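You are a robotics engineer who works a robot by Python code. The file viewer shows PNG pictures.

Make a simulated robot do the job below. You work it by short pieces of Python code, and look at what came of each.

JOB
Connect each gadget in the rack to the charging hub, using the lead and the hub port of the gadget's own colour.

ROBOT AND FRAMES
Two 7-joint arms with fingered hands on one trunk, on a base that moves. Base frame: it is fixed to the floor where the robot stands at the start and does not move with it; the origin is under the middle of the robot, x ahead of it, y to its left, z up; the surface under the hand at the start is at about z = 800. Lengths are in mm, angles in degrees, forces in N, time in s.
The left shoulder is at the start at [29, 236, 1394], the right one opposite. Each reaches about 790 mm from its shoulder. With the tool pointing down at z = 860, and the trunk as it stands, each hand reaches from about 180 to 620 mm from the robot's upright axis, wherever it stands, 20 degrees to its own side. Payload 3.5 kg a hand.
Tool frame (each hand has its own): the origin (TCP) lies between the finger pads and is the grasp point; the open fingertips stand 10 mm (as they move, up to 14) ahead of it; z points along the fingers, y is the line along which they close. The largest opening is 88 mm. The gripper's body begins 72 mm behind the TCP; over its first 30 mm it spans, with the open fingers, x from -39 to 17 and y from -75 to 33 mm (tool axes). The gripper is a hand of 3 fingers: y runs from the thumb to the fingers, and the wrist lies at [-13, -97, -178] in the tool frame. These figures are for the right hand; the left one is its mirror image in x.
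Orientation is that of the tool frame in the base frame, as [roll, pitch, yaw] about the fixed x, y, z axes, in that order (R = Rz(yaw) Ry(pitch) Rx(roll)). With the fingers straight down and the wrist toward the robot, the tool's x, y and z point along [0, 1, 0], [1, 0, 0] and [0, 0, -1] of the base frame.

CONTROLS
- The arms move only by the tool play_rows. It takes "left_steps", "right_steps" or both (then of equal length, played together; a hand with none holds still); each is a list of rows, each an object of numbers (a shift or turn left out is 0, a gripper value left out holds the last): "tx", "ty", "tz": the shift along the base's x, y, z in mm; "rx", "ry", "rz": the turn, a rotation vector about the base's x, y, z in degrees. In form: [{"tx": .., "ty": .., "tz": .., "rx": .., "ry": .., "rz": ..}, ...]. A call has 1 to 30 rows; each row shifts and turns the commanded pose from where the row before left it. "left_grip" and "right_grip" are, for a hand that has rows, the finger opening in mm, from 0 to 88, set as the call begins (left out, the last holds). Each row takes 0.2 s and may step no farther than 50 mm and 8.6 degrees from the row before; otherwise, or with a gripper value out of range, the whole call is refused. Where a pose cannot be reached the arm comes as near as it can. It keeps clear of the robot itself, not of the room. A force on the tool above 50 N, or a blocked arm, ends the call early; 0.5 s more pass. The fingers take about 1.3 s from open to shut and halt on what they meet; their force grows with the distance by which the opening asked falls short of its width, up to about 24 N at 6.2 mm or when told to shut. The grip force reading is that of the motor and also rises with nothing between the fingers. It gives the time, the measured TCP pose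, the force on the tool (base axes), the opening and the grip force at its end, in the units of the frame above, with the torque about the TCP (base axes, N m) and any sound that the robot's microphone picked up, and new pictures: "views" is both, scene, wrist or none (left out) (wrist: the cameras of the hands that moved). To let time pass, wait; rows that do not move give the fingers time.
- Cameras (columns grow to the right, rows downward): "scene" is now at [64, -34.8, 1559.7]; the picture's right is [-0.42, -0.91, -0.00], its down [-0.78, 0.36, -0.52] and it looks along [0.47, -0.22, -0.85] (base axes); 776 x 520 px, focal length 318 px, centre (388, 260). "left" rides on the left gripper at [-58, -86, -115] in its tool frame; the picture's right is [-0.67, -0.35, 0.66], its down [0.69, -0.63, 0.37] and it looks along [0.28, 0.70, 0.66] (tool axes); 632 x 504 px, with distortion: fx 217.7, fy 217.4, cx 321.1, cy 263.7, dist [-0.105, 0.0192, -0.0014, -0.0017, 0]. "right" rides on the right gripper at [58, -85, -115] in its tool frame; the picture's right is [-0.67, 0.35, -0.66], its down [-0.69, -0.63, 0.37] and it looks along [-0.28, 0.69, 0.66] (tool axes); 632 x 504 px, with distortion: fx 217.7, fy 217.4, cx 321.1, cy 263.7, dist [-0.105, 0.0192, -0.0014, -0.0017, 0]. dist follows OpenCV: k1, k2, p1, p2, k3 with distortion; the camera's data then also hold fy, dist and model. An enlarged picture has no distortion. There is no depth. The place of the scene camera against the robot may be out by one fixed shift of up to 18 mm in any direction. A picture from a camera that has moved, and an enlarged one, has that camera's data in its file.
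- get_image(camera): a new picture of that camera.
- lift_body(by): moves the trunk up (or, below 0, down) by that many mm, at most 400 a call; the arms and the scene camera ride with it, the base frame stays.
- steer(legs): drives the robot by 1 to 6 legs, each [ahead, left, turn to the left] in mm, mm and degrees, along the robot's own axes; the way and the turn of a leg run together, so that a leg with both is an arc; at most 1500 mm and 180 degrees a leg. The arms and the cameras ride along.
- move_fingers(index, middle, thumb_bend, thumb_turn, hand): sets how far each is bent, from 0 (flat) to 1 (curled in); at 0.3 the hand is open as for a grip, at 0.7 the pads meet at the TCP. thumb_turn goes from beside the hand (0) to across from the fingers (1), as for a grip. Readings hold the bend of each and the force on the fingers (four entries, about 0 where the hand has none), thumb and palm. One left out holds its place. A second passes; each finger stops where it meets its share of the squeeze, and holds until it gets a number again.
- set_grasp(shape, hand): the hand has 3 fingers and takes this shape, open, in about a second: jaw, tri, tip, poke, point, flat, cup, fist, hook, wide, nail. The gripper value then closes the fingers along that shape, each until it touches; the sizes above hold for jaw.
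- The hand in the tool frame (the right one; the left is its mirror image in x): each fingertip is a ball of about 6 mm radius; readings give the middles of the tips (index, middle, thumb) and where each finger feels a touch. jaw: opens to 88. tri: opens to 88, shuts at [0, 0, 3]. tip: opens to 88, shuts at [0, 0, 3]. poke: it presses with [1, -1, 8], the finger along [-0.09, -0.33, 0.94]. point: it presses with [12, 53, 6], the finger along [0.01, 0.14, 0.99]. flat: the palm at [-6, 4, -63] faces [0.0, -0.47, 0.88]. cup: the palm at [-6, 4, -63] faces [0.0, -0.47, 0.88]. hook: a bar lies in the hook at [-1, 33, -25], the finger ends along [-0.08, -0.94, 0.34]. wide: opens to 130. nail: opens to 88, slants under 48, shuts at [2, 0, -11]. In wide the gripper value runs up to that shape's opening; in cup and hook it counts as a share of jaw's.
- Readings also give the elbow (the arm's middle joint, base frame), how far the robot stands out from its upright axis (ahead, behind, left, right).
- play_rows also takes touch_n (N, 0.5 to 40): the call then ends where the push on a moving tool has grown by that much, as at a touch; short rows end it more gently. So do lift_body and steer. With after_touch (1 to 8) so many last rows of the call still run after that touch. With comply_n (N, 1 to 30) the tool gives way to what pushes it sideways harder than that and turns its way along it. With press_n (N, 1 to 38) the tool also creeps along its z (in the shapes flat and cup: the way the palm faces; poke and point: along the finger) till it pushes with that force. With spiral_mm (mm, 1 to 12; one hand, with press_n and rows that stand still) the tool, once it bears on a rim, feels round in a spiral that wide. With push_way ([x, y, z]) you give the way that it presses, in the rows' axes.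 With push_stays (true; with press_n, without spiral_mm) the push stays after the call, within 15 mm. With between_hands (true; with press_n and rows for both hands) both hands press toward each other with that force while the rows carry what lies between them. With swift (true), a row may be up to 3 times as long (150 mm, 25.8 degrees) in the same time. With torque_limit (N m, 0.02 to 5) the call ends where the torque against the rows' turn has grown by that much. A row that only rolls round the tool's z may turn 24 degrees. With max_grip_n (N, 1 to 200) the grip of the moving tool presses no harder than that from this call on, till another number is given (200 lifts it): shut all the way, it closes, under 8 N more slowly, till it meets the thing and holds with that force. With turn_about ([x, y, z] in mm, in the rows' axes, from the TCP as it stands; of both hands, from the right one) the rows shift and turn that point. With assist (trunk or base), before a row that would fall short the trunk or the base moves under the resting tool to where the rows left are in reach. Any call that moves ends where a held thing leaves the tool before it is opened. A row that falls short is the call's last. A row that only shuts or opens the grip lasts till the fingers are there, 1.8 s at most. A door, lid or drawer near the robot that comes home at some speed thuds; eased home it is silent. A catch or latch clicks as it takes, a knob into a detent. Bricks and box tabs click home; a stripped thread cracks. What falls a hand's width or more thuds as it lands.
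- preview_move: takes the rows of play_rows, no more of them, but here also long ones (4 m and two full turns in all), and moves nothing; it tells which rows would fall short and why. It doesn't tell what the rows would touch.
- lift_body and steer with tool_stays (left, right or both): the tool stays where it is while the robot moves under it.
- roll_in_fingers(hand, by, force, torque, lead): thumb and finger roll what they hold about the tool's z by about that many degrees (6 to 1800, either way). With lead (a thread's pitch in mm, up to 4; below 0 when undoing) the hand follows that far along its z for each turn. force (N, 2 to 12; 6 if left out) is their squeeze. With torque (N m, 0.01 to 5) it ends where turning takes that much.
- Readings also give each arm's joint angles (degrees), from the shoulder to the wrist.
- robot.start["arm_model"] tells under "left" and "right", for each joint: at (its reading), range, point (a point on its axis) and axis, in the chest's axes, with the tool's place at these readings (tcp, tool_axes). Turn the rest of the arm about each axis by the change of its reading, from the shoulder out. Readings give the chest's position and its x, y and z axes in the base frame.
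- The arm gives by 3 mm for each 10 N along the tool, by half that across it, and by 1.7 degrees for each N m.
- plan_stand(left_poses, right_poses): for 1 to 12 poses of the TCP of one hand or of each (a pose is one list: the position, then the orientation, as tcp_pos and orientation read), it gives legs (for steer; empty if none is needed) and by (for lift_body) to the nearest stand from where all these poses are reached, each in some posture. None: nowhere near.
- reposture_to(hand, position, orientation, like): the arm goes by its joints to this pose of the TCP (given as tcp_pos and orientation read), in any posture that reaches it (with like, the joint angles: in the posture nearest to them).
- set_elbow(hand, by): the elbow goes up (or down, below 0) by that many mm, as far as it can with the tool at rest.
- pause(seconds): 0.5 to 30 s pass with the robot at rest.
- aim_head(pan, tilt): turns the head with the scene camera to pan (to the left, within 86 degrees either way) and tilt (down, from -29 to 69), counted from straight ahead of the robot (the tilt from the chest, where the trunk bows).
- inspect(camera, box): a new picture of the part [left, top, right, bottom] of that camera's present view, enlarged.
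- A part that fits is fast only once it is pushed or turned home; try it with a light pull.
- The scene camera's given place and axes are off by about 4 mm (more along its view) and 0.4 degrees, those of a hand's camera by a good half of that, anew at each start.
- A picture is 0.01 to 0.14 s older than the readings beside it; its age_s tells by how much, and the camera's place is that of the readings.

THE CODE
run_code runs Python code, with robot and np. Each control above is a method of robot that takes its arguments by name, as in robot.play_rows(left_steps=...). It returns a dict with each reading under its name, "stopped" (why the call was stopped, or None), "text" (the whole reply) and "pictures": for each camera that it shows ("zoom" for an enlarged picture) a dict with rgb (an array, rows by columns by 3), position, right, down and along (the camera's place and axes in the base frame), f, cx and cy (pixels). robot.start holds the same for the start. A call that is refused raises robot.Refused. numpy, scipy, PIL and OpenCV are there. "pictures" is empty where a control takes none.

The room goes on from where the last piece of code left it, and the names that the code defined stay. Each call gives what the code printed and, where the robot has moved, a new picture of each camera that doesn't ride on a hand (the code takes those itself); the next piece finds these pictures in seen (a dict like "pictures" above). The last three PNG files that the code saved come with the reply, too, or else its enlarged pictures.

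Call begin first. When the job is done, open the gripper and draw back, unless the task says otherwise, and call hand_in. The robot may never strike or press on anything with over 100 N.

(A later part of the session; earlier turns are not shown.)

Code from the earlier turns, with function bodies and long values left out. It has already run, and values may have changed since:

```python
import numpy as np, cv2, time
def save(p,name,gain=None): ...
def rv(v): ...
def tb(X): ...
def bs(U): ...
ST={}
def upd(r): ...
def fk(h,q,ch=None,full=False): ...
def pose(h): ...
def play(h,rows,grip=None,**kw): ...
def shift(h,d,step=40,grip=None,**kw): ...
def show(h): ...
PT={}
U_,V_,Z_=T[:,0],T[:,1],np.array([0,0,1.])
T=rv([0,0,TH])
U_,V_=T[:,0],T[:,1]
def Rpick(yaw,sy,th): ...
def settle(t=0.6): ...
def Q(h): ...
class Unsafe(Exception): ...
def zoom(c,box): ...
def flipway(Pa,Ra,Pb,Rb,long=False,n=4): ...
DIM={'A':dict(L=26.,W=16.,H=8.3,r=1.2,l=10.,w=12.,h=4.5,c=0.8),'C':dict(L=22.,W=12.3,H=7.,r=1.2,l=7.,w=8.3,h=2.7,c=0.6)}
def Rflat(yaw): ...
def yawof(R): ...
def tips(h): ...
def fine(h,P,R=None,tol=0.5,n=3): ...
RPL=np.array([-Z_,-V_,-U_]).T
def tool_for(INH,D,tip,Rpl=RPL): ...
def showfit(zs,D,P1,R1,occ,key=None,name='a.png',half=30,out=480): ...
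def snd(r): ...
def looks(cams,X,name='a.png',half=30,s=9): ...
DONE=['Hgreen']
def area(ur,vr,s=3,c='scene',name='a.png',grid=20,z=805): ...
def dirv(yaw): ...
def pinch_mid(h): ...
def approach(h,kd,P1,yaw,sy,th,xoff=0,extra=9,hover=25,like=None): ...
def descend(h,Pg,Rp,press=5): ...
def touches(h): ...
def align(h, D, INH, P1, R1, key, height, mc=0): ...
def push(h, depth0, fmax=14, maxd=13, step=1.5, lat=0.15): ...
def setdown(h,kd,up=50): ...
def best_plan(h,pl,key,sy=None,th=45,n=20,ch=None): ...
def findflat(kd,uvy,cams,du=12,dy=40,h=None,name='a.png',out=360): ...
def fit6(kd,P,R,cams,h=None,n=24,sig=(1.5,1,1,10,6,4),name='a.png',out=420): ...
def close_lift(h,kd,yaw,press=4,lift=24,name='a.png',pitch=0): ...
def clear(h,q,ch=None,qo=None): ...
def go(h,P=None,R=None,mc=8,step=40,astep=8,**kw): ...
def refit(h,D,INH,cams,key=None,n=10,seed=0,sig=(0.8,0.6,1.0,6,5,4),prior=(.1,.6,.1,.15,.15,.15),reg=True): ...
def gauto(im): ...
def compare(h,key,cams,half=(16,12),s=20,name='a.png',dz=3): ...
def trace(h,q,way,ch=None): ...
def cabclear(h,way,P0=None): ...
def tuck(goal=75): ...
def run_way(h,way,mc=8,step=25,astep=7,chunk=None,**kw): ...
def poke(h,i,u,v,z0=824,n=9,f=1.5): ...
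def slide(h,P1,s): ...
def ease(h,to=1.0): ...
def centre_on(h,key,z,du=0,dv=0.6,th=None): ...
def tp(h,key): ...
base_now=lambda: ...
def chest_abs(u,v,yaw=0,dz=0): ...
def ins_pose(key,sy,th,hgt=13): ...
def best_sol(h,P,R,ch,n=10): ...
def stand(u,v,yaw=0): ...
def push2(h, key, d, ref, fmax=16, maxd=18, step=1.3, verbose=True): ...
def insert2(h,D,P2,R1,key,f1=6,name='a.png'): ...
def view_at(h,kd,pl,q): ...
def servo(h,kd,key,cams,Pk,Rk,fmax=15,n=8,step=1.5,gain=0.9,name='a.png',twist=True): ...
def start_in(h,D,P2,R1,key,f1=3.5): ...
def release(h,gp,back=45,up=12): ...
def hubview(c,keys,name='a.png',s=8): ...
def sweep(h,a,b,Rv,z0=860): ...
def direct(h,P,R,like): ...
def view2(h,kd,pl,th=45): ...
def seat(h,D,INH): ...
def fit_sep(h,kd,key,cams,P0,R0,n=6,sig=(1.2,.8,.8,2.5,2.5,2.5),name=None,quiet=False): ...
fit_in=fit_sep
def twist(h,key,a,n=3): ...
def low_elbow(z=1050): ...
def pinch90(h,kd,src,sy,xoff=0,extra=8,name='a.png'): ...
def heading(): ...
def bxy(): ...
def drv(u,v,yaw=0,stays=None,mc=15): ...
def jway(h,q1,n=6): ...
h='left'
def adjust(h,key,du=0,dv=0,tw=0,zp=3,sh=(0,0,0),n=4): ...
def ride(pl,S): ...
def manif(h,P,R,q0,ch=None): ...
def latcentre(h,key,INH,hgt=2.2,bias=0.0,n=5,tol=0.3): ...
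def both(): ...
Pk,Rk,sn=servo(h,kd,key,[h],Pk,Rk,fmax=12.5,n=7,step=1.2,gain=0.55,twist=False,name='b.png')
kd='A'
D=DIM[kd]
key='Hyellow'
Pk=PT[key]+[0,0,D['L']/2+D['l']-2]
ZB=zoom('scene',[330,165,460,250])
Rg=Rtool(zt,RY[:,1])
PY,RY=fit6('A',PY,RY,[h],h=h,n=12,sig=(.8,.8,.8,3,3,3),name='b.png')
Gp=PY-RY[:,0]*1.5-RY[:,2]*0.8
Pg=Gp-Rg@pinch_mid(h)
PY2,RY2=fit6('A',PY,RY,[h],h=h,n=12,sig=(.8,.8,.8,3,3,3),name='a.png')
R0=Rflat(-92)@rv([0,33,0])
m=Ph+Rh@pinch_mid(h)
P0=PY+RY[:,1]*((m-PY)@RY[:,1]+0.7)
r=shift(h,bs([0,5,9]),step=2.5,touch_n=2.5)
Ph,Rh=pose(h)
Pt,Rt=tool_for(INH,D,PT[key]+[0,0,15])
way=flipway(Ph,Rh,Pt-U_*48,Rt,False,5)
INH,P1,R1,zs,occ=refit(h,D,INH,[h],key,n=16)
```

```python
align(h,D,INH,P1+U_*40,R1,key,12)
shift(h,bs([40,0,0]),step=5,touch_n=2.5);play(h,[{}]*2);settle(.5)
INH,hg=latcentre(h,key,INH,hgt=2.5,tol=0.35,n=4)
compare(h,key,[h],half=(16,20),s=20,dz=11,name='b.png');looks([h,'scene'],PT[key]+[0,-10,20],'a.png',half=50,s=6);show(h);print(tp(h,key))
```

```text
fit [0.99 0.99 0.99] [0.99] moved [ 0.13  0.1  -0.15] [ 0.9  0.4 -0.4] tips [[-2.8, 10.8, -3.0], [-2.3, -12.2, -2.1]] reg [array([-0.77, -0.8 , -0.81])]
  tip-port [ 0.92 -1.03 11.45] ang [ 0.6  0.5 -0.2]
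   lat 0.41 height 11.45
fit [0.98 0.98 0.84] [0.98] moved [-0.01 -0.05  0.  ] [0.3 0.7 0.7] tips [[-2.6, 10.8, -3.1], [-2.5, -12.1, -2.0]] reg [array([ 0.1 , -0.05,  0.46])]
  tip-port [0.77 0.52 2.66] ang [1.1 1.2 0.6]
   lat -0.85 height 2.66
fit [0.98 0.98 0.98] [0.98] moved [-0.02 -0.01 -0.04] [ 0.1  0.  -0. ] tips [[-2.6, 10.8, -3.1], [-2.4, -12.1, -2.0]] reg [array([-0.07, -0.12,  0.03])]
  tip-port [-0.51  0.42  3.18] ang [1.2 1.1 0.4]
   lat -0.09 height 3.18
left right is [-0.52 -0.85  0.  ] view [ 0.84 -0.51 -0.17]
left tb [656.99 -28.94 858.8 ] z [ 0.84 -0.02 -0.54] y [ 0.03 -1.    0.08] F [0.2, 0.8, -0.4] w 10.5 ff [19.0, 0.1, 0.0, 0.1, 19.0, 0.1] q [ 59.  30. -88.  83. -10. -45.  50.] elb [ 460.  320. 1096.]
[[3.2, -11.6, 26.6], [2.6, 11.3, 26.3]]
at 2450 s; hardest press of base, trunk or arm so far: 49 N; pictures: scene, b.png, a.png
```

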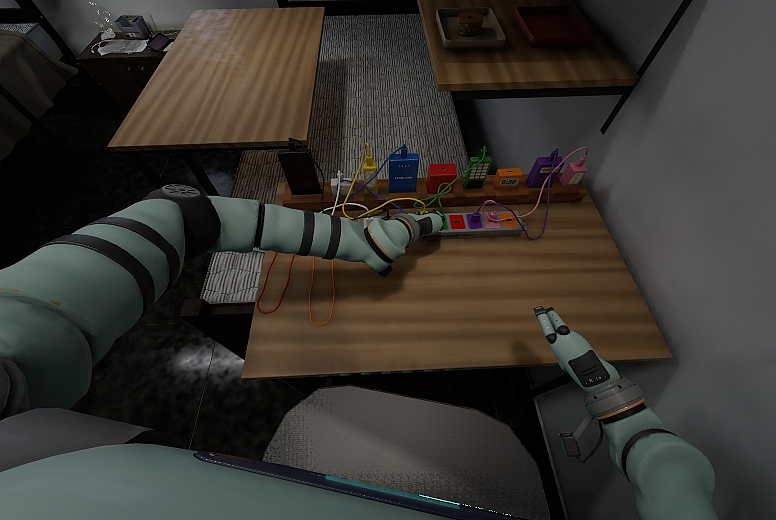

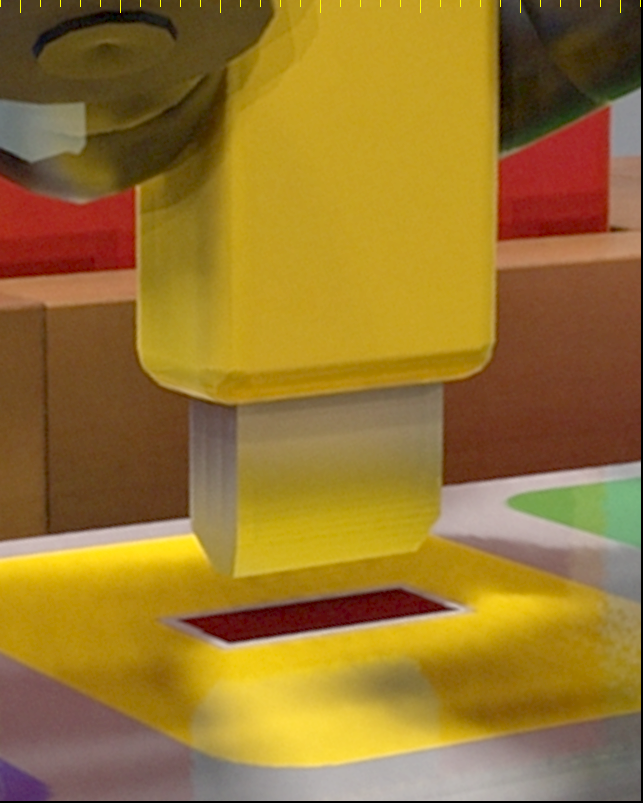

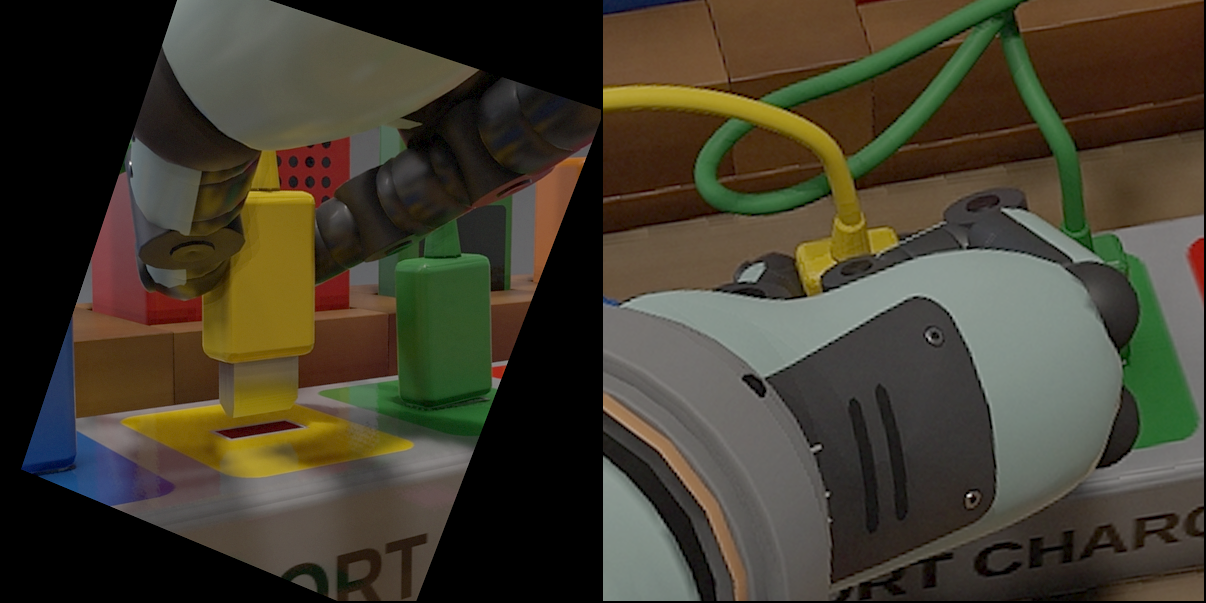

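```python
d,sn=push(h,3.0,fmax=2.5,step=1.0,maxd=3.5,lat=0.0)
compare(h,key,[h],half=(16,20),s=14,dz=11,name='b.png')
Pk=PT[key]+[0,0,D['L']/2+D['l']-2];Pk,Rk=fit_in(h,kd,key,[h],Pk,RPL,name='a.png');both()
```

```text
2.0:[-0.0, 0.1, -0.2] 1.0:[0.1, -0.0, -0.1] 0.0:[-0.5, 0.0, -0.1] -1.0:[0.0, -0.8, 0.2] -2.0:[0.0, -1.0, 1.1] -3.0:[-0.2, 0.3, 2.2] -4.0:[0.3, 0.2, 3.6] [] w 10.5 18.9
left right is [-0.51 -0.86  0.  ] view [ 0.85 -0.51 -0.13]
in port: scores [0.99] seen [1.7] lean u 0.6 v -2.3 twist 0.8 depth -2.0
Traceback (most recent call last):
  File "code416", line 3, in <module>
    Pk=PT[key]+[0,0,D['L']/2+D['l']-2];Pk,Rk=fit_in(h,kd,key,[h],Pk,RPL,name='a.png');both()
                                                                                      ~~~~^^
  File "code392", line 5, in both
    def both(): cv2.imwrite('a.png',np.hstack([cv2.imread('b.png'),cv2.imread('a.png')]));os.remove('b.png')
                                    ~~~~~~~~~^^^^^^^^^^^^^^^^^^^^^^^^^^^^^^^^^^^^^^^^^^^
ValueError: all the input array dimensions except for the concatenation axis must match exactly, but along dimension 0, the array at index 0 has size 563 and the array at index 1 has size 441
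at 2456 s; hardest press of base, trunk or arm so far: 49 N; pictures: scene, b.png, a.png
```

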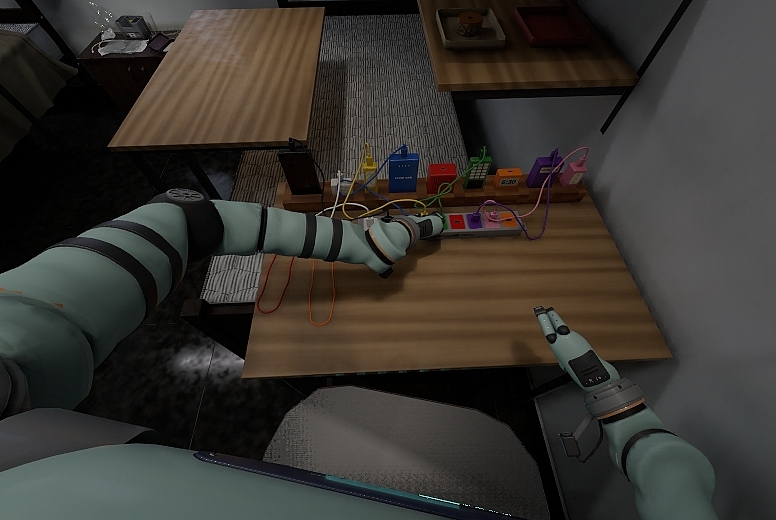

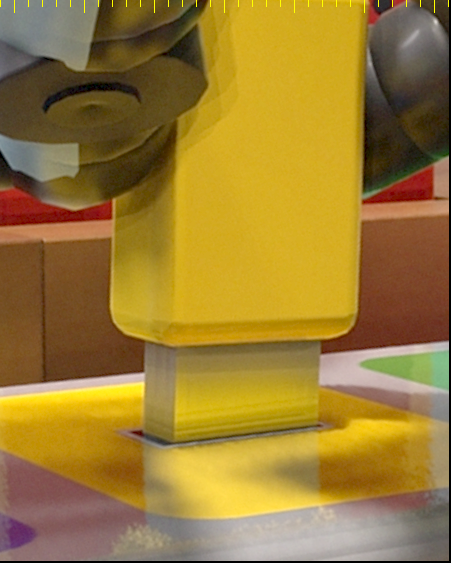

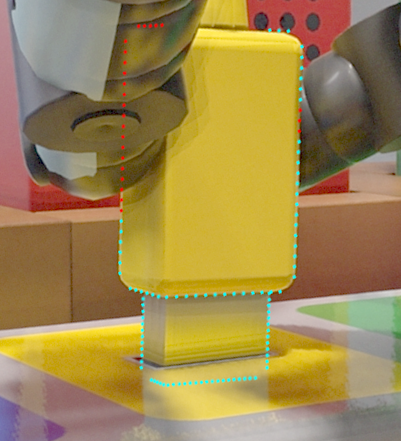

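```python
Pk,Rk,sn=servo(h,kd,key,[h],Pk,Rk,fmax=12,n=8,step=1.3,gain=0.55,twist=False,name='b.png');print(sn)
compare(h,key,[h],half=(16,20),s=20,dz=11);print(ST[h+'_finger forces']);touches(h)
```

```text
in port: scores [0.99] seen [1.7] lean u 0.1 v -2.1 twist 1.6 depth -1.9
    F [-0.2  0.   3.4] tips [[2.5, -12.3, 20.1], [2.4, 11.2, 20.6]] []
in port: scores [0.98] seen [1.6] lean u 0.2 v -2.0 twist 0.9 depth -2.3
    F [0.2 0.4 5.9] tips [[2.5, -12.5, 20.4], [1.8, 9.5, 19.9]] []
in port: scores [0.99] seen [0.2] lean u 2.1 v -1.6 twist -0.5 depth -3.3
    F [-0.1 -0.2  6.7] tips [[1.9, -10.5, 18.7], [0.8, 12.2, 18.1]] []
in port: scores [0.98] seen [-0.5] lean u -0.3 v 0.8 twist 0.7 depth -3.4
    F [0.9 0.8 9. ] tips [[0.5, -11.4, 19.8], [1.1, 13.0, 18.4]] []
in port: scores [1.0] seen [-0.1] lean u -1.8 v 1.3 twist 2.5 depth -4.3
    F [ 0.3 -0.1  9. ] tips [[0.8, -11.9, 19.0], [1.0, 11.9, 18.1]] []
in port: scores [0.99] seen [-0.3] lean u -1.3 v 1.2 twist 2.9 depth -4.2
    F [1.1 0.3 6.7] tips [[1.2, -10.4, 17.3], [0.7, 12.7, 17.4]] []
in port: scores [0.97] seen [-0.8] lean u 2.7 v -0.7 twist 2.6 depth -7.7
    F [0.9 0.4 7.7] tips [[0.6, -10.4, 15.3], [0.2, 12.8, 15.7]] ['heard: snap']
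in port: scores [1.0] seen [1.9] lean u 2.2 v -3.6 twist 4.4 depth -8.1
True
left right is [-0.52 -0.86  0.  ] view [ 0.85 -0.52 -0.04]
[18.1, 0.1, 0.0, 0.0, 18.6, 0.1]
at 2464 s; hardest press of base, trunk or arm so far: 49 N; pictures: scene, b.png, a.png
```

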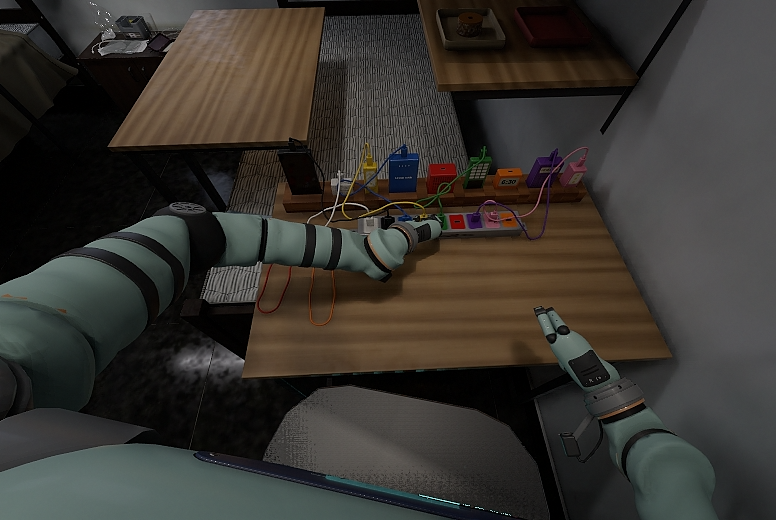

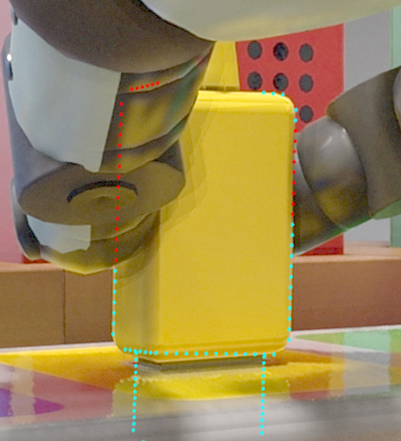

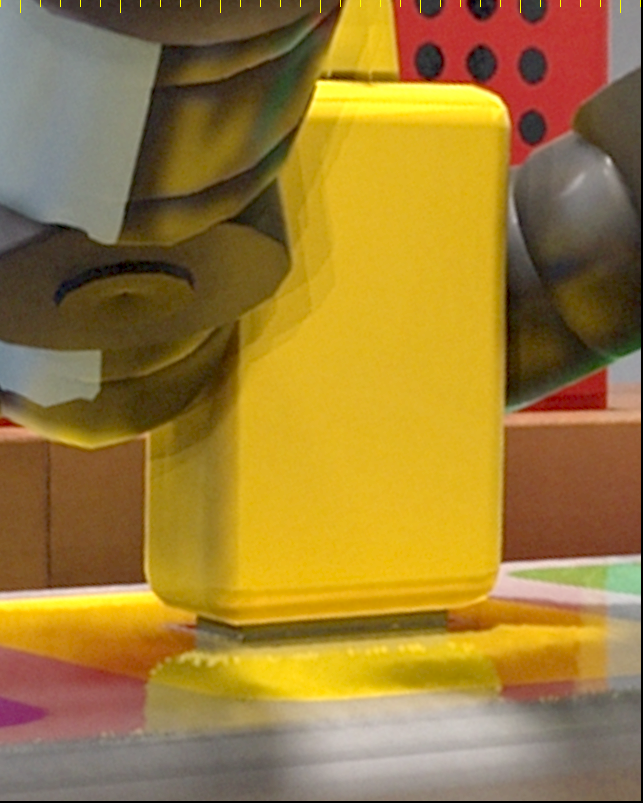

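```python
d,sn=push(h,0,fmax=11,step=0.8,maxd=3.1,lat=0.15)
compare(h,key,[h],half=(16,20),s=14,dz=11,name='b.png')
ease(h,4.5);play(h,[{}]*3,grip=20);print(tb(ST[h+'_mean force']),ST[h+'_finger forces']);DONE.append(key)
Ph,Rh=pose(h);shift(h,[0,0,2],step=2);r=shift(h,-Rh[:,2]*45+[0,0,6],step=7,touch_n=3);settle(.5);print(snd(r))
hubview(h,['Hblack','Hblue',key,'Hgreen'],s=10)
```

```text
-0.8:[0.9, 1.5, 8.5] -1.6:[1.0, 0.6, 8.8] -2.4:[1.4, 0.7, 10.3] -3.2:[1.1, 0.8, 11.8] [] w 9.3 18.3
left right is [-0.52 -0.85  0.  ] view [ 0.85 -0.52 -0.02]
eased 5.06
[-0.21  0.38  0.27] [0.1, 0.1, 0.0, 0.1, 0.0, 0.0]
[]
at 2476 s; hardest press of base, trunk or arm so far: 49 N; pictures: scene, b.png, a.png
```

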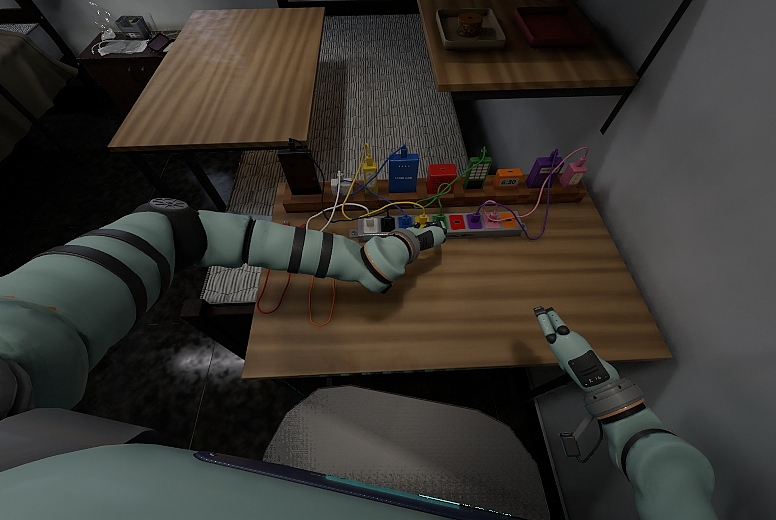

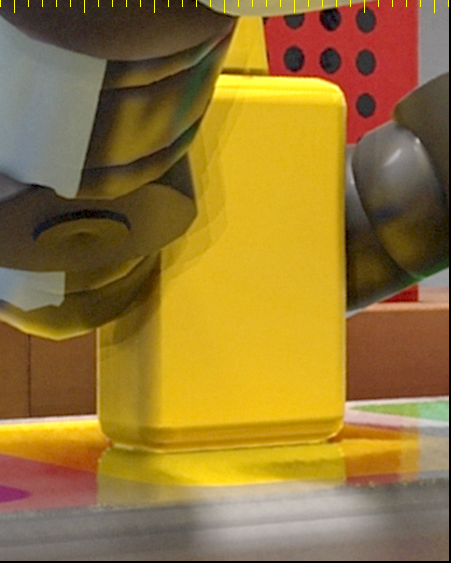

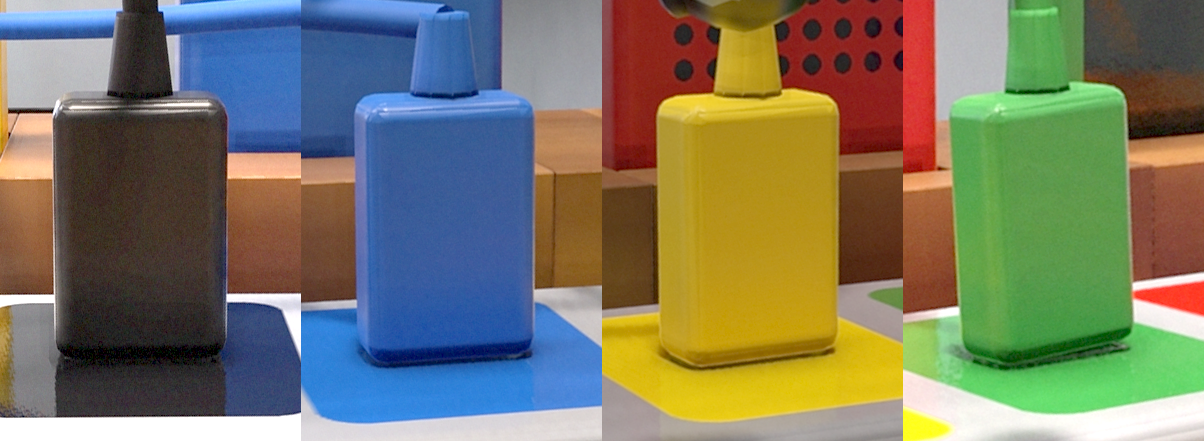

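```python
play(h,[{}],max_grip_n=200);shift(h,bs([-60,-40,70]),step=20);settle(.5);show(h)
area((360,780),(100,360),2.4,'scene','a.png');save(dict(ZB:=zoom('scene',[240,130,420,330]),rgb=gauto(ZB['rgb'])),'b.png')
```

```text
left tb [557.92 -67.22 946.  ] z [ 0.86 -0.03 -0.5 ] y [ 0.02 -1.    0.1 ] F [-0.2, -0.2, 0.3] w 23.0 ff [0.0, 0.0, 0.0, 0.0, 0.1, 0.0] q [ 58.  28. -83. 107.   6. -74.  43.] elb [ 455.  315. 1094.]
at 2479 s; hardest press of base, trunk or arm so far: 49 N; pictures: scene, a.png, b.png
```

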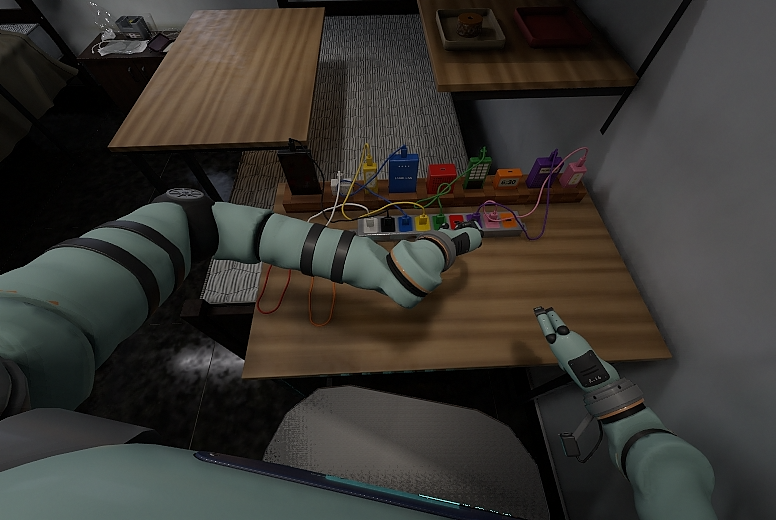

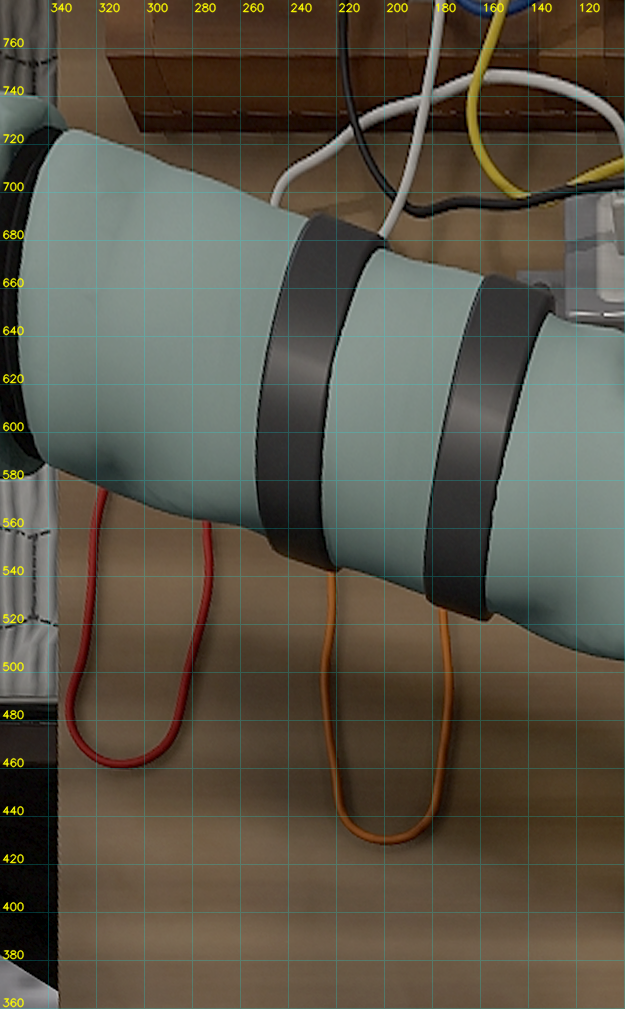

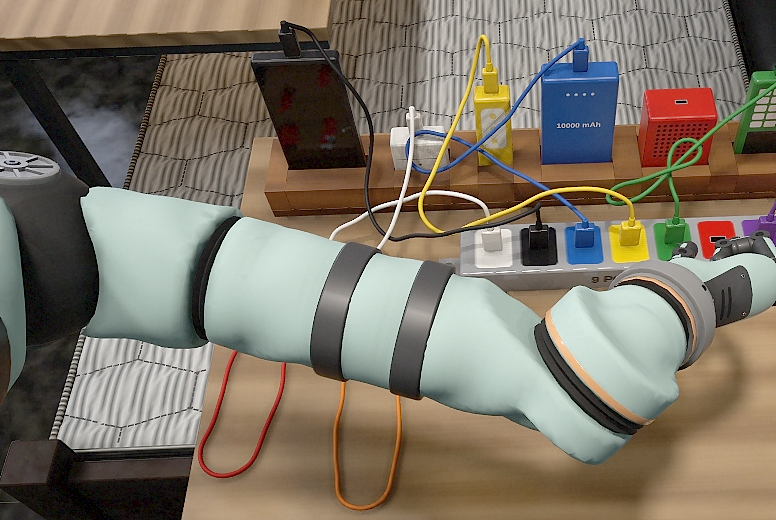

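```python
for S in [(70,40,10),(70,30,20),(50,40,15),(90,50,25)]:
    ch=chest_abs(*S);print(S,clear('right',Q('right'),ch))
    for yw in (-90,-130,-50):
        print('   sweep',yw,best_sol('left',bs([452,200,806]),Rpick(yw,1,90),ch,n=5),best_sol('left',bs([372,150,806]),Rpick(yw,1,90),ch,n=5))
    print('   pick',manif(h,bs([560,180,805]),Rpick(0,1,50),[10,10,-38,95,-15,-85,150],ch),manif(h,bs([560,180,805]),Rpick(0,1,50),[21,20,-56,93,121,96,-62],ch))
```

```text
(70, 40, 10) (64.74381337350223, 'elbow-rail')
   sweep -90 (41.06086355749403, 41, 'thumb-table', 36, array([ 32.,  36., -63., 108.,  31., -82.,  90.])) (-76.46805998914787, -76, 'fore-trunk', 10, array([-19., -13., -27., 116.,  -1., -75.,  23.]))
   sweep -130 (41.00382028691956, 41, 'thumb-table', 40, array([ 43.,  47., -72., 104.,  48., -46.,  39.])) (35.59857809967936, 36, 'cam-forearm', 28, array([  5.,  23., -39., 116.,  43., -76.,  17.]))
   sweep -50 (np.float64(4.5), 41, 'thumb-table', 3, array([ 53.,  30., -85., 101., 161., 115., -99.])) (np.float64(11.170025491237993), 33, 'wrist-trunk', 7, array([  92.,    6., -129.,  109., -157.,   93.,  -37.]))
   pick (array([ 23., -12., -29.,  67., -23., -95., 166.]), True, (-12.625446631831167, 'elbow-trunk'), 6) (array([ 34.,   1., -51.,  68., 117., 110., -65.]), True, (26.87878520373829, 'knuckle-table'), 24)
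(70, 30, 20) (50.89662657321959, 'elbow-rail')
   sweep -90 (-19.85132837131205, -20, 'fore-trunk', 16, array([  6.,  -7., -22.,  99.,  15., -80.,  26.])) (37.49677344753408, 37, 'fore-trunk', 31, array([ 23.,  24., -65., 113.,  24., -91.,  84.]))
   sweep -130 (41.04465594169233, 41, 'thumb-table', 50, array([ 44.,  35., -69.,  94.,  59., -49.,  21.])) (41.00626715889666, 41, 'thumb-table', 33, array([  63.,   37., -101.,  111.,   30.,  -45.,   72.]))
   sweep -50 (41.02799850939164, 41, 'thumb-table', 34, array([  29.,   11.,  -54.,   93.,   27., -112.,  117.])) (np.float64(19.680535809524713), 36, 'wrist-trunk', 13, array([  98.,   -2., -131.,  103., -151.,   83.,  -37.]))
   pick (array([ 30., -16., -35.,  56., -23., -90., 166.]), True, (-11.736871294834117, 'elbow-trunk'), 6) (array([ 39.,  -7., -54.,  57., 121., 100., -61.]), True, (26.94014355908871, 'knuckle-table'), 16)
(50, 40, 15) (60.540224563936704, 'elbow-rail')
   sweep -90 (41.004370765019985, 41, 'thumb-table', 35, array([ 17.,  12., -37.,  99.,  24., -82.,  54.])) (41.00497253834624, 41, 'thumb-table', 32, array([ 21.,  23., -61., 112.,  23., -92.,  84.]))
   sweep -130 (41.022432863188556, 41, 'thumb-table', 50, array([ 35.,  33., -55.,  94.,  59., -57.,  17.])) (41.013743667333756, 41, 'thumb-table', 34, array([ 33.,  36., -67., 110.,  43., -61.,  40.]))
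   sweep -50 (np.float64(14.939981894333584), 41, 'thumb-table', 10, array([  89.,   14., -124.,   92., -154.,   79.,  -56.])) (np.float64(18.750906371223238), 41, 'thumb-table', 13, array([  41.,   18.,  -79.,  103.,   53., -132.,  159.]))
   pick (array([ 32., -15., -30.,  54., -22., -91., 168.]), True, (-0.4842030727518676, 'elbow-trunk'), 4) (array([ 40.,  -6., -51.,  55., 121., 101., -60.]), True, (26.95308165811548, 'knuckle-table'), 17)
(90, 50, 25) (66.52605795223323, 'elbow-rail')
   sweep -90 (41.248598360834876, 41, 'thumb-table', 41, array([ 29.,  18., -58.,  99.,  29., -81.,  69.])) (13.313706770361406, 13, 'fore-trunk', 17, array([  21.,   18.,  -67.,  111.,  147.,   92., -155.]))
   sweep -130 (41.03614855002593, 41, 'thumb-table', 37, array([  76.,   29., -110.,   94.,   36.,  -26.,   65.])) (41.09007862783881, 41, 'thumb-table', 34, array([ 41.,  31., -79., 110.,  42., -59.,  44.]))
   sweep -50 (-44.911873861423004, -45, 'fore-trunk', 13, array([ 11., -10., -39.,  91.,  -4., -98.,  86.])) (-17.38287672593971, -17, 'fore-trunk', 29, array([  21.,    6.,  -69.,  102.,  116.,  127., -139.]))
   pick (array([ 29., -20., -40.,  53., -23., -90., 168.]), True, (-27.15383313781838, 'elbow-trunk'), 3) (array([ 38., -13., -57.,  54., 120., 100., -61.]), True, (14.704732903225903, 'elbow-trunk'), 10)
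at 2479 s; hardest press of base, trunk or arm so far: 49 N; pictures: none, as the robot has not moved
```

```python
for S in [None,(70,60,-10),(60,40,0)]:
    ch=chest_abs(*S) if S else None;print(S,clear('right',Q('right'),ch));q=Q(h);Ph,Rh=fk(h,q,ch)[:2]
    Rs=Rpick(20,-1,90)
    way=[(bs([480,150,930]),Rs),(bs([452,200,840]),Rs),(bs([452,200,806]),Rs),(bs([372,160,806]),Rs),(bs([372,160,860]),Rs),(bs([560,180,850]),Rpick(0,-1,90)),(bs([560,180,800]),Rpick(0,-1,90)),(bs([560,100,835]),Rpick(-35,-1,90)),(bs([520,-30,825]),Rpick(-70,-1,90))]
    trace(h,q,way,ch)
```

```text
None (67.2109740936935, 'cam-trunk')
[480. 150. 930.] True (52, 'cam-forearm') 14 [ 55.  73. -77. 130.  64. -43.  35.]
[452. 200. 840.] True (75, 'thumb-table') 15 [ 39.  73. -79. 124.  46. -31.  30.]
[452. 200. 806.] True (41, 'thumb-table') 26 [ 36.  69. -79. 118.  42. -28.  29.]
[372. 160. 806.] True (35, 'cam-trunk') 15 [ 23.  62. -73. 129.  29. -46.  42.]
[372. 160. 860.] True (34, 'cam-trunk') 5 [ 27.  67. -71. 139.  36. -53.  46.]
[560. 180. 850.] True (73, 'cam-trunk') 12 [ 62.  64. -91.  96. 122. -32. -48.]
[560. 180. 800.] True (35, 'thumb-table') 40 [ 56.  58. -89.  88. 124. -31. -55.]
[560. 100. 835.] True (22, 'cam-forearm') 26 [ 64.  43. -84.  74. 138. -64. -71.]
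[520. -30. 825.] True (16, 'cam-forearm') 18 [ 71.   9. -84.  39. 146. -93. -86.]
(70, 60, -10) (67.21097409369358, 'cam-trunk')
[480. 150. 930.] True (52, 'cam-forearm') 20 [ 64.  72. -85. 122.  74. -36.  22.]
[452. 200. 840.] True (75, 'thumb-table') 23 [ 50.  72. -87. 117.  59. -24.  16.]
[452. 200. 806.] True (41, 'thumb-table') 33 [ 46.  68. -87. 111.  56. -22.  15.]
[372. 160. 806.] True (41, 'thumb-table') 20 [ 30.  63. -75. 124.  38. -39.  33.]
[372. 160. 860.] True (68, 'thumb-table') 11 [ 34.  69. -73. 133.  44. -45.  37.]
[560. 180. 850.] True (85, 'thumb-table') 18 [ 61.  59. -85.  85. 131. -42. -56.]
[560. 180. 800.] True (35, 'thumb-table') 32 [ 56.  53. -84.  76. 132. -41. -62.]
[560. 100. 835.] True (18, 'cam-forearm') 21 [ 65.  36. -81.  60. 143. -74. -76.]
[520. -30. 825.] False (16, 'cam-forearm') 0 [  73.   -7.  -82.    5.  153. -107.  -98.]
(60, 40, 0) (67.21097409369361, 'cam-trunk')
[480. 150. 930.] True (52, 'cam-forearm') 27 [ 75.  61. -93. 111.  90. -32.   4.]
[452. 200. 840.] True (75, 'thumb-table') 34 [ 63.  62. -96. 106.  83. -22.  -7.]
[452. 200. 806.] True (41, 'thumb-table') 43 [ 60.  58. -97. 101.  83. -19. -12.]
[372. 160. 806.] True (41, 'thumb-table') 28 [ 45.  58. -85. 116.  50. -34.  21.]
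[372. 160. 860.] True (68, 'thumb-table') 19 [ 50.  63. -84. 125.  55. -39.  25.]
[560. 180. 850.] True (85, 'thumb-table') 26 [ 66.  44. -84.  69. 138. -53. -61.]
[560. 180. 800.] True (35, 'thumb-table') 26 [ 61.  38. -83.  59. 138. -54. -68.]
[560. 100. 835.] True (15, 'cam-forearm') 15 [ 70.  17. -80.  32. 149. -89. -83.]
[520. -30. 825.] False (1000000000, '') 0 [  72.    3.  -79.   11.  152. -100.  -90.]
at 2479 s; hardest press of base, trunk or arm so far: 49 N; pictures: none, as the robot has not moved
```

```python
for S in [(100,50,0),(110,30,0),(100,70,0)]:
    print(S,clear('right',Q('right'),chest_abs(*S)));o=best_plan('left',(643,183,0),'Gyellow',ch=chest_abs(*S),th=50,n=16)
Ph,Rh=pose(h);way=[(bs([470,200,960]),Rpick(20,-1,90))];trace(h,Q(h),way)
```

```text
(100, 50, 0) (67.21097409369361, 'cam-trunk')
False [ 48.  18. -61.  78. 132. 129. -65.] [  81.   31. -102.   62.  156.    1. -119.] ((23.81450376654407, 'thumb-hub'), (28.12690264401064, 'thumb-plugGyellow'), 5)
False [  27.   -9.  -18.   76.  -18. -104.  161.] [  81.   31. -102.   62.    1.   -1.   35.] ((9.359294630326104, 'elbow-trunk'), (17.194571424393374, 'elbow-trunk'), 4)
(110, 30, 0) (67.21097409369355, 'cam-trunk')
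True [  68.   27.  -94.   83.   71. -120. -132.] [ 50.  24. -40.  66.  71. -39. -69.] ((23.806123060496105, 'thumb-hub'), (12.391879601557505, 'cam-forearm'), 29)
True [  67.   27.  -92.   83.   71. -121. -133.] [ 49.  23. -38.  66.  70. -40. -70.] ((23.806056772028548, 'thumb-hub'), (11.516182639202285, 'cam-forearm'), 29)
(100, 70, 0) (67.21097409369361, 'cam-trunk')
True [  93.   10. -129.   74.   92.  -91. -129.] [ 80.  28. -98.  60.  57.  -3. -21.] ((23.822704739123587, 'thumb-hub'), (28.135399382272574, 'thumb-plugGyellow'), 16)
False [ 30.  -7. -25.  74.  99. 111. -82.] [  83.   28. -104.   60.  157.    2. -119.] ((23.821107865861336, 'thumb-hub'), (28.12782292408732, 'thumb-plugGyellow'), 3)
[470. 200. 960.] True (51, 'cam-forearm') 7 [ 57.  87. -78. 136.  71. -36.  25.]
at 2479 s; hardest press of base, trunk or arm so far: 49 N; pictures: none, as the robot has not moved
```

```python
drv(75,55,-10);upd(robot.set_grasp(shape='nail',hand=h));play(h,[{}]*6,grip=3)
Rs=Rpick(20,-1,90);way=[(bs([480,150,930]),Rs),(bs([452,200,860]),Rs)]
trace(h,Q(h),way);run_way(h,way,step=25,astep=7,chunk=5);settle(.5)
area((360,720),(100,360),2.6,h,'a.png');show(h)
```

```text
steer [-21. -31.   3.] None now [72. 56.] -9.4
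[480. 150. 930.] True (52, 'cam-forearm') 19 [ 64.  73. -85. 123.  74. -35.  21.]
[452. 200. 860.] True (95, 'thumb-table') 22 [ 52.  75. -87. 120.  62. -25.  15.]
left tb [451.8  198.06 859.9 ] z [ 0. -0. -1.] y [ 0.34 -0.94  0.  ] F [0.0, -0.3, -0.3] w 3.3 ff [0.1, 0.0, 0.0, 0.0, 0.0, 0.1] q [ 52.  76. -87. 120.  62. -25.  15.] elb [ 341.  513. 1202.]
at 2492 s; hardest press of base, trunk or arm so far: 49 N; pictures: scene, a.png
```

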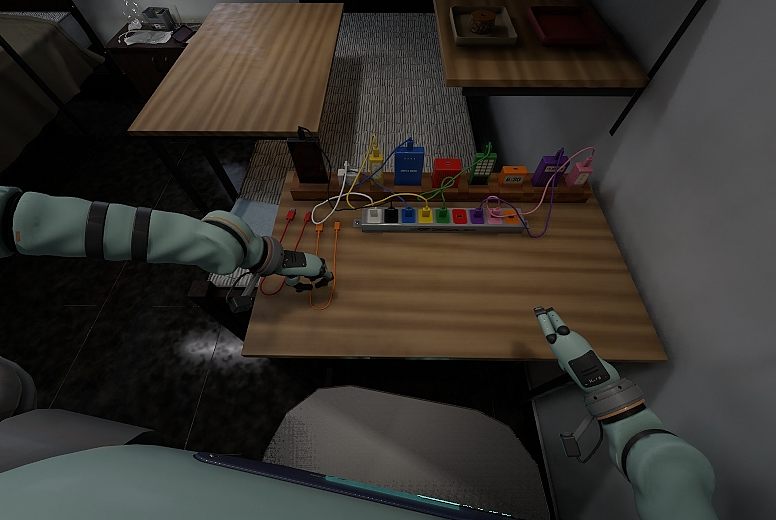

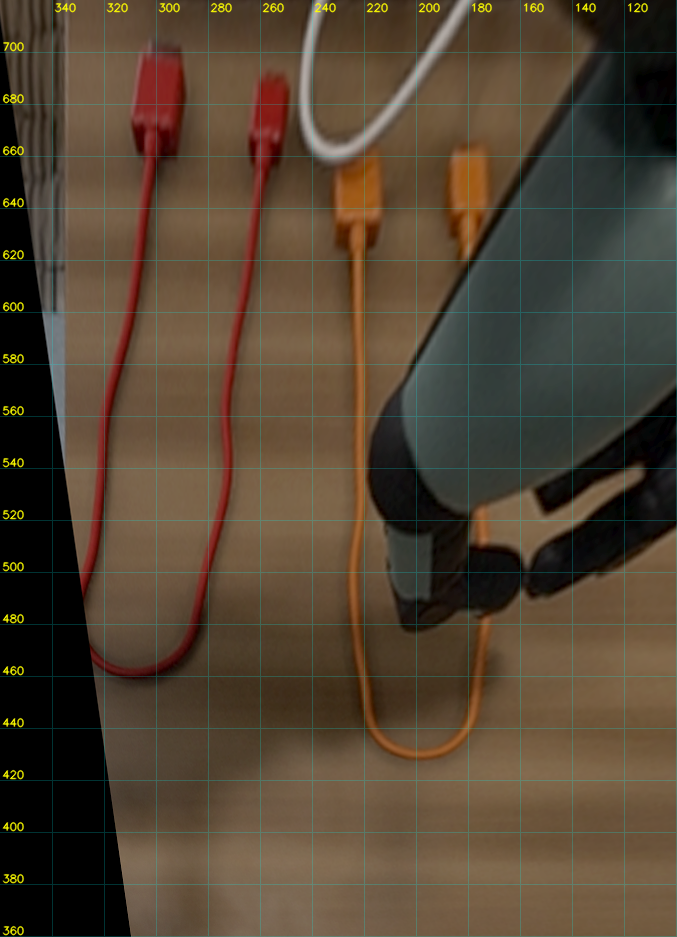

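```python
shift(h,[0,0,10]);upd(robot.set_grasp(shape='tip',hand=h));play(h,[{}]*4,grip=2)
sweep(h,(452,198),(368,185),Rs,z0=820)
area((340,720),(100,360),2.4,h,'a.png');show(h)
```

```text
STOP stopped in row 9 (left hand): the force on the tool changed by as much as was asked; the commanded pose now lies on the row's line, as far along as the tool got
[[454.2  189.95 808.16]
 [449.55 205.18 808.33]]
STOP stopped in row 13 (left hand): the force on the tool changed by as much as was asked; the commanded pose now lies on the row's line, as far along as the tool got
left tb [373.56 186.4  867.2 ] z [ 0.    0.01 -1.  ] y [ 0.35 -0.94 -0.01] F [0.2, -0.1, -1.1] w 6.0 ff [0.0, 0.0, 0.0, 0.0, 0.0, 0.0] q [ 33.  76. -73. 135.  44. -39.  33.] elb [ 297.  540. 1167.]
at 2510 s; hardest press of base, trunk or arm so far: 49 N; pictures: scene, a.png
```

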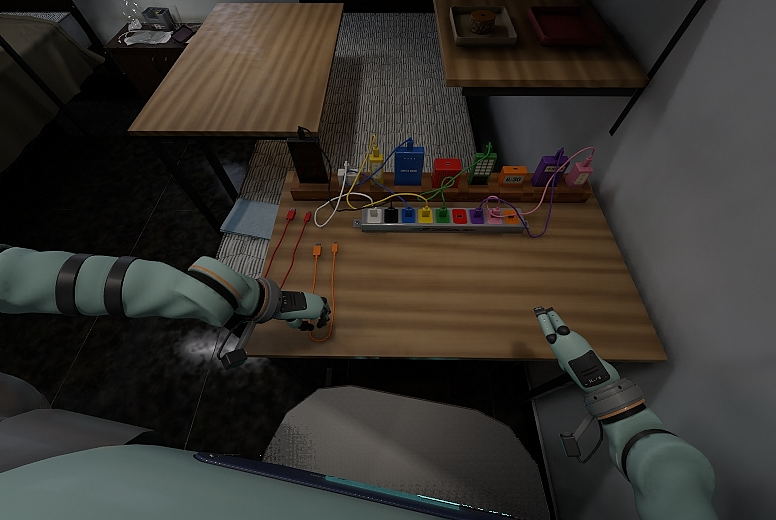

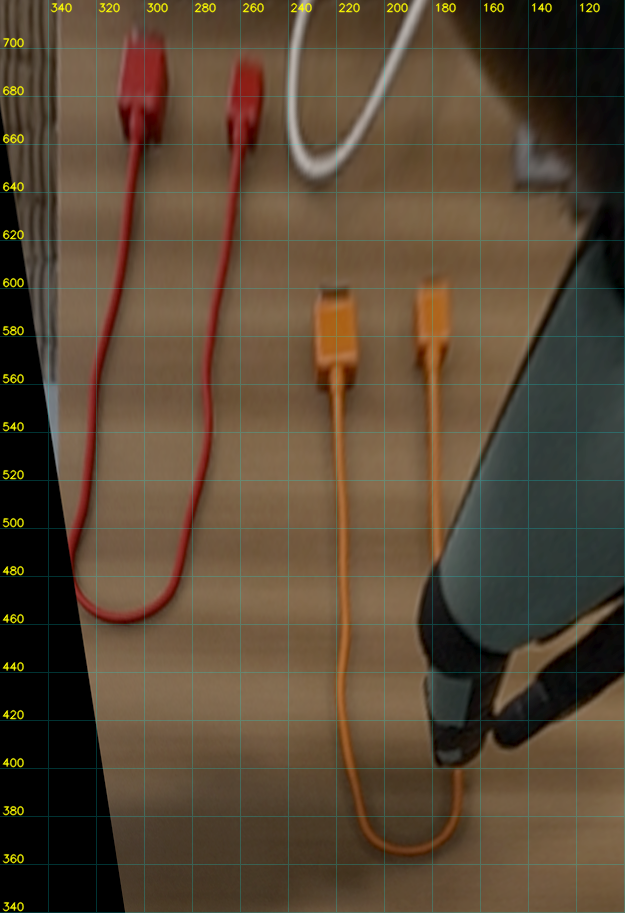

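```python
def pinch90L(kd,src,sy=-1,xoff=0,extra=8,name='a.png'):
    Rv=Rpick(src[2],sy,90);a=dirv(src[2]);w=np.cross(Z_,a);play(h,[{}]*3,grip=DIM[kd]['W']+extra)
    Pv=bs([src[0],src[1],846])+(a*19-w*14 if sy<0 else -a*19+w*14)
    go(h,Pv+[0,0,25],Rv,step=25,mc=0,chunk=5);go(h,Pv,Rv,step=15,mc=0);settle(.5)
    P1,R1=findflat(kd,src,[h],du=8,dy=20,h=h,name='b.png')
    Pg,Rp=approach(h,kd,P1,yawof(R1),sy,90,xoff=xoff,extra=extra);descend(h,Pg,Rp,press=5.5)
    if (tips(h)@T)[[0,2],2].max()>810.3: touches(h);raise Unsafe('finger high')
    return close_lift(h,kd,yawof(R1),press=6,lift=16,name=name),yawof(R1)
kd='C';D=DIM[kd]
INH,yw=pinch90L('C',(583,180,0));show(h)
Ph,Rh=pose(h);way=[(bs([575,110,Ph[2]+4]),Rpick(-22,-1,90)),(bs([520,25,Ph[2]+2]),Rpick(-50,-1,90))];trace(h,Q(h),way)
```

```text
found C [580.38 181.71] 1.5 [0.94 0.94 0.94]
STOP stopped in row 9 (left hand): the force on the tool changed by as much as was asked; the commanded pose now lies on the row's line, as far along as the tool got
tips [582.32 164.17 807.27 581.24 195.15 807.13] F [ 0.1  -0.27  5.09] [3.7, 0.0, 0.1, 0.0, 3.7, 0.0]
closed [580.71 166.48 806.1  579.52 185.95 807.3 ] 5.3 [16.6, 0.0, 0.0, 0.0, 11.2, 0.1]
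fit [0.98 0.96 0.95] [0.98] moved [ 0.16  0.19 -1.27] [ 3.2  0.3 -5.7] tips [[-0.2, -8.6, 2.1], [-0.2, 9.8, 3.1]] reg []
 w 4.1 25.3
left tb [581.75 178.74 823.2 ] z [ 0.01  0.   -1.  ] y [ 0.03 -1.   -0.  ] F [-0.7, -0.5, -1.2] w 4.1 ff [25.3, 0.0, 0.1, 0.0, 25.3, 0.0] q [ 55.  54. -78.  77. 128. -46. -56.] elb [ 395.  436. 1143.]
[575. 110. 827.] True (20, 'cam-forearm') 28 [ 60.  39. -76.  63. 136. -67. -68.]
[520.  25. 825.] True (15, 'cam-forearm') 26 [ 65.  24. -79.  56. 138. -82. -76.]
at 2530 s; hardest press of base, trunk or arm so far: 49 N; pictures: scene, b.png, a.png
```

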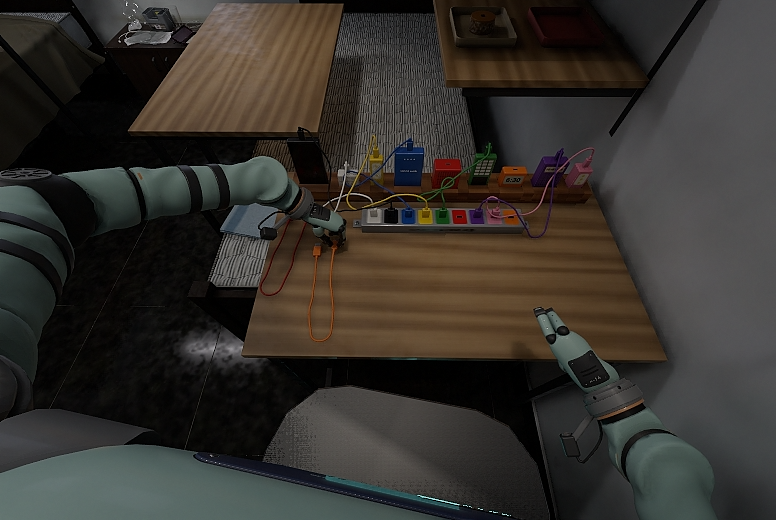

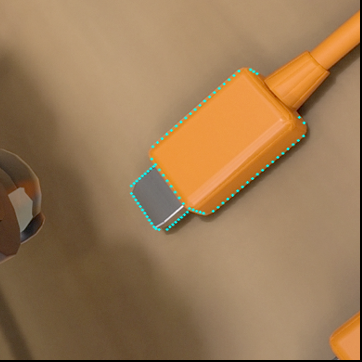

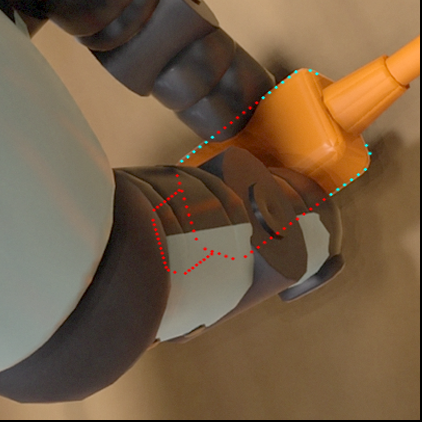

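```python
way=[(bs([565,105,Ph[2]+2]),Rpick(-24,-1,90)),(bs([485,5,Ph[2]]),Rpick(-58,-1,90))]
run_way(h,way,step=12,astep=5,mc=3,chunk=5);setdown(h,kd,up=55);settle(.5)
kd='A';D=DIM[kd]
INH,yw=pinch90L('A',(578,220,0));show(h)
area((340,640),(-60,300),2.4,'scene','b.png')
```

```text
STOP stopped in row 2 (left hand): the held thing left the tool; the commanded pose is now the measured one
Traceback (most recent call last):
  File "code426", line 2, in <module>
    run_way(h,way,step=12,astep=5,mc=3,chunk=5);setdown(h,kd,up=55);settle(.5)
    ~~~~~~~^^^^^^^^^^^^^^^^^^^^^^^^^^^^^^^^^^^^
  File "code184", line 31, in run_way
    raise Unsafe(r['stopped'])
Unsafe: stopped in row 2 (left hand): the held thing left the tool; the commanded pose is now the measured one
at 2535 s; hardest press of base, trunk or arm so far: 49 N; pictures: scene
```

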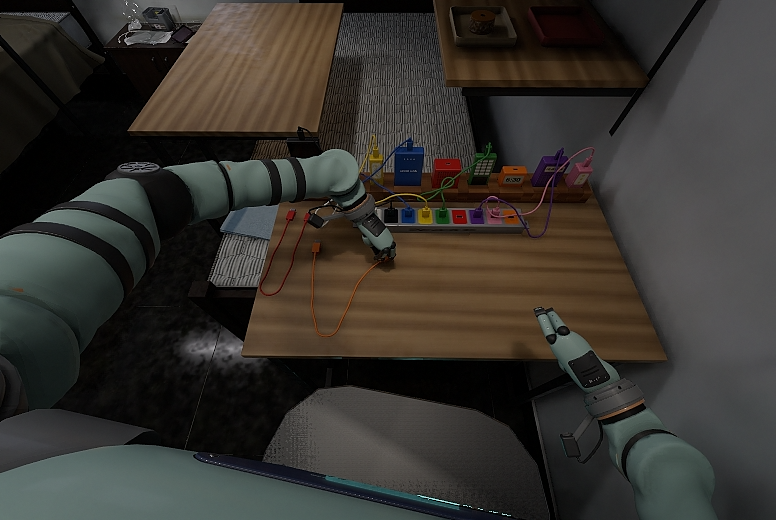

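```python
show(h);shift(h,[0,0,45],step=12);play(h,[{}]*4,grip=24,max_grip_n=12);settle(.6)
area((340,640),(-60,300),2.6,'scene','a.png');save(zoom(h,[250,120,550,400]),'b.png')
```

```text
left tb [539.95  76.54 825.5 ] z [-0.  0. -1.] y [-0.56 -0.83 -0.  ] F [0.2, -0.2, 0.2] w 0.0 ff [0.0, 0.0, 0.0, 0.0, 0.0, 0.1] q [ 62.  36. -78.  66. 135. -71. -70.] elb [ 427.  343. 1124.]
at 2538 s; hardest press of base, trunk or arm so far: 49 N; pictures: scene, a.png, b.png
```

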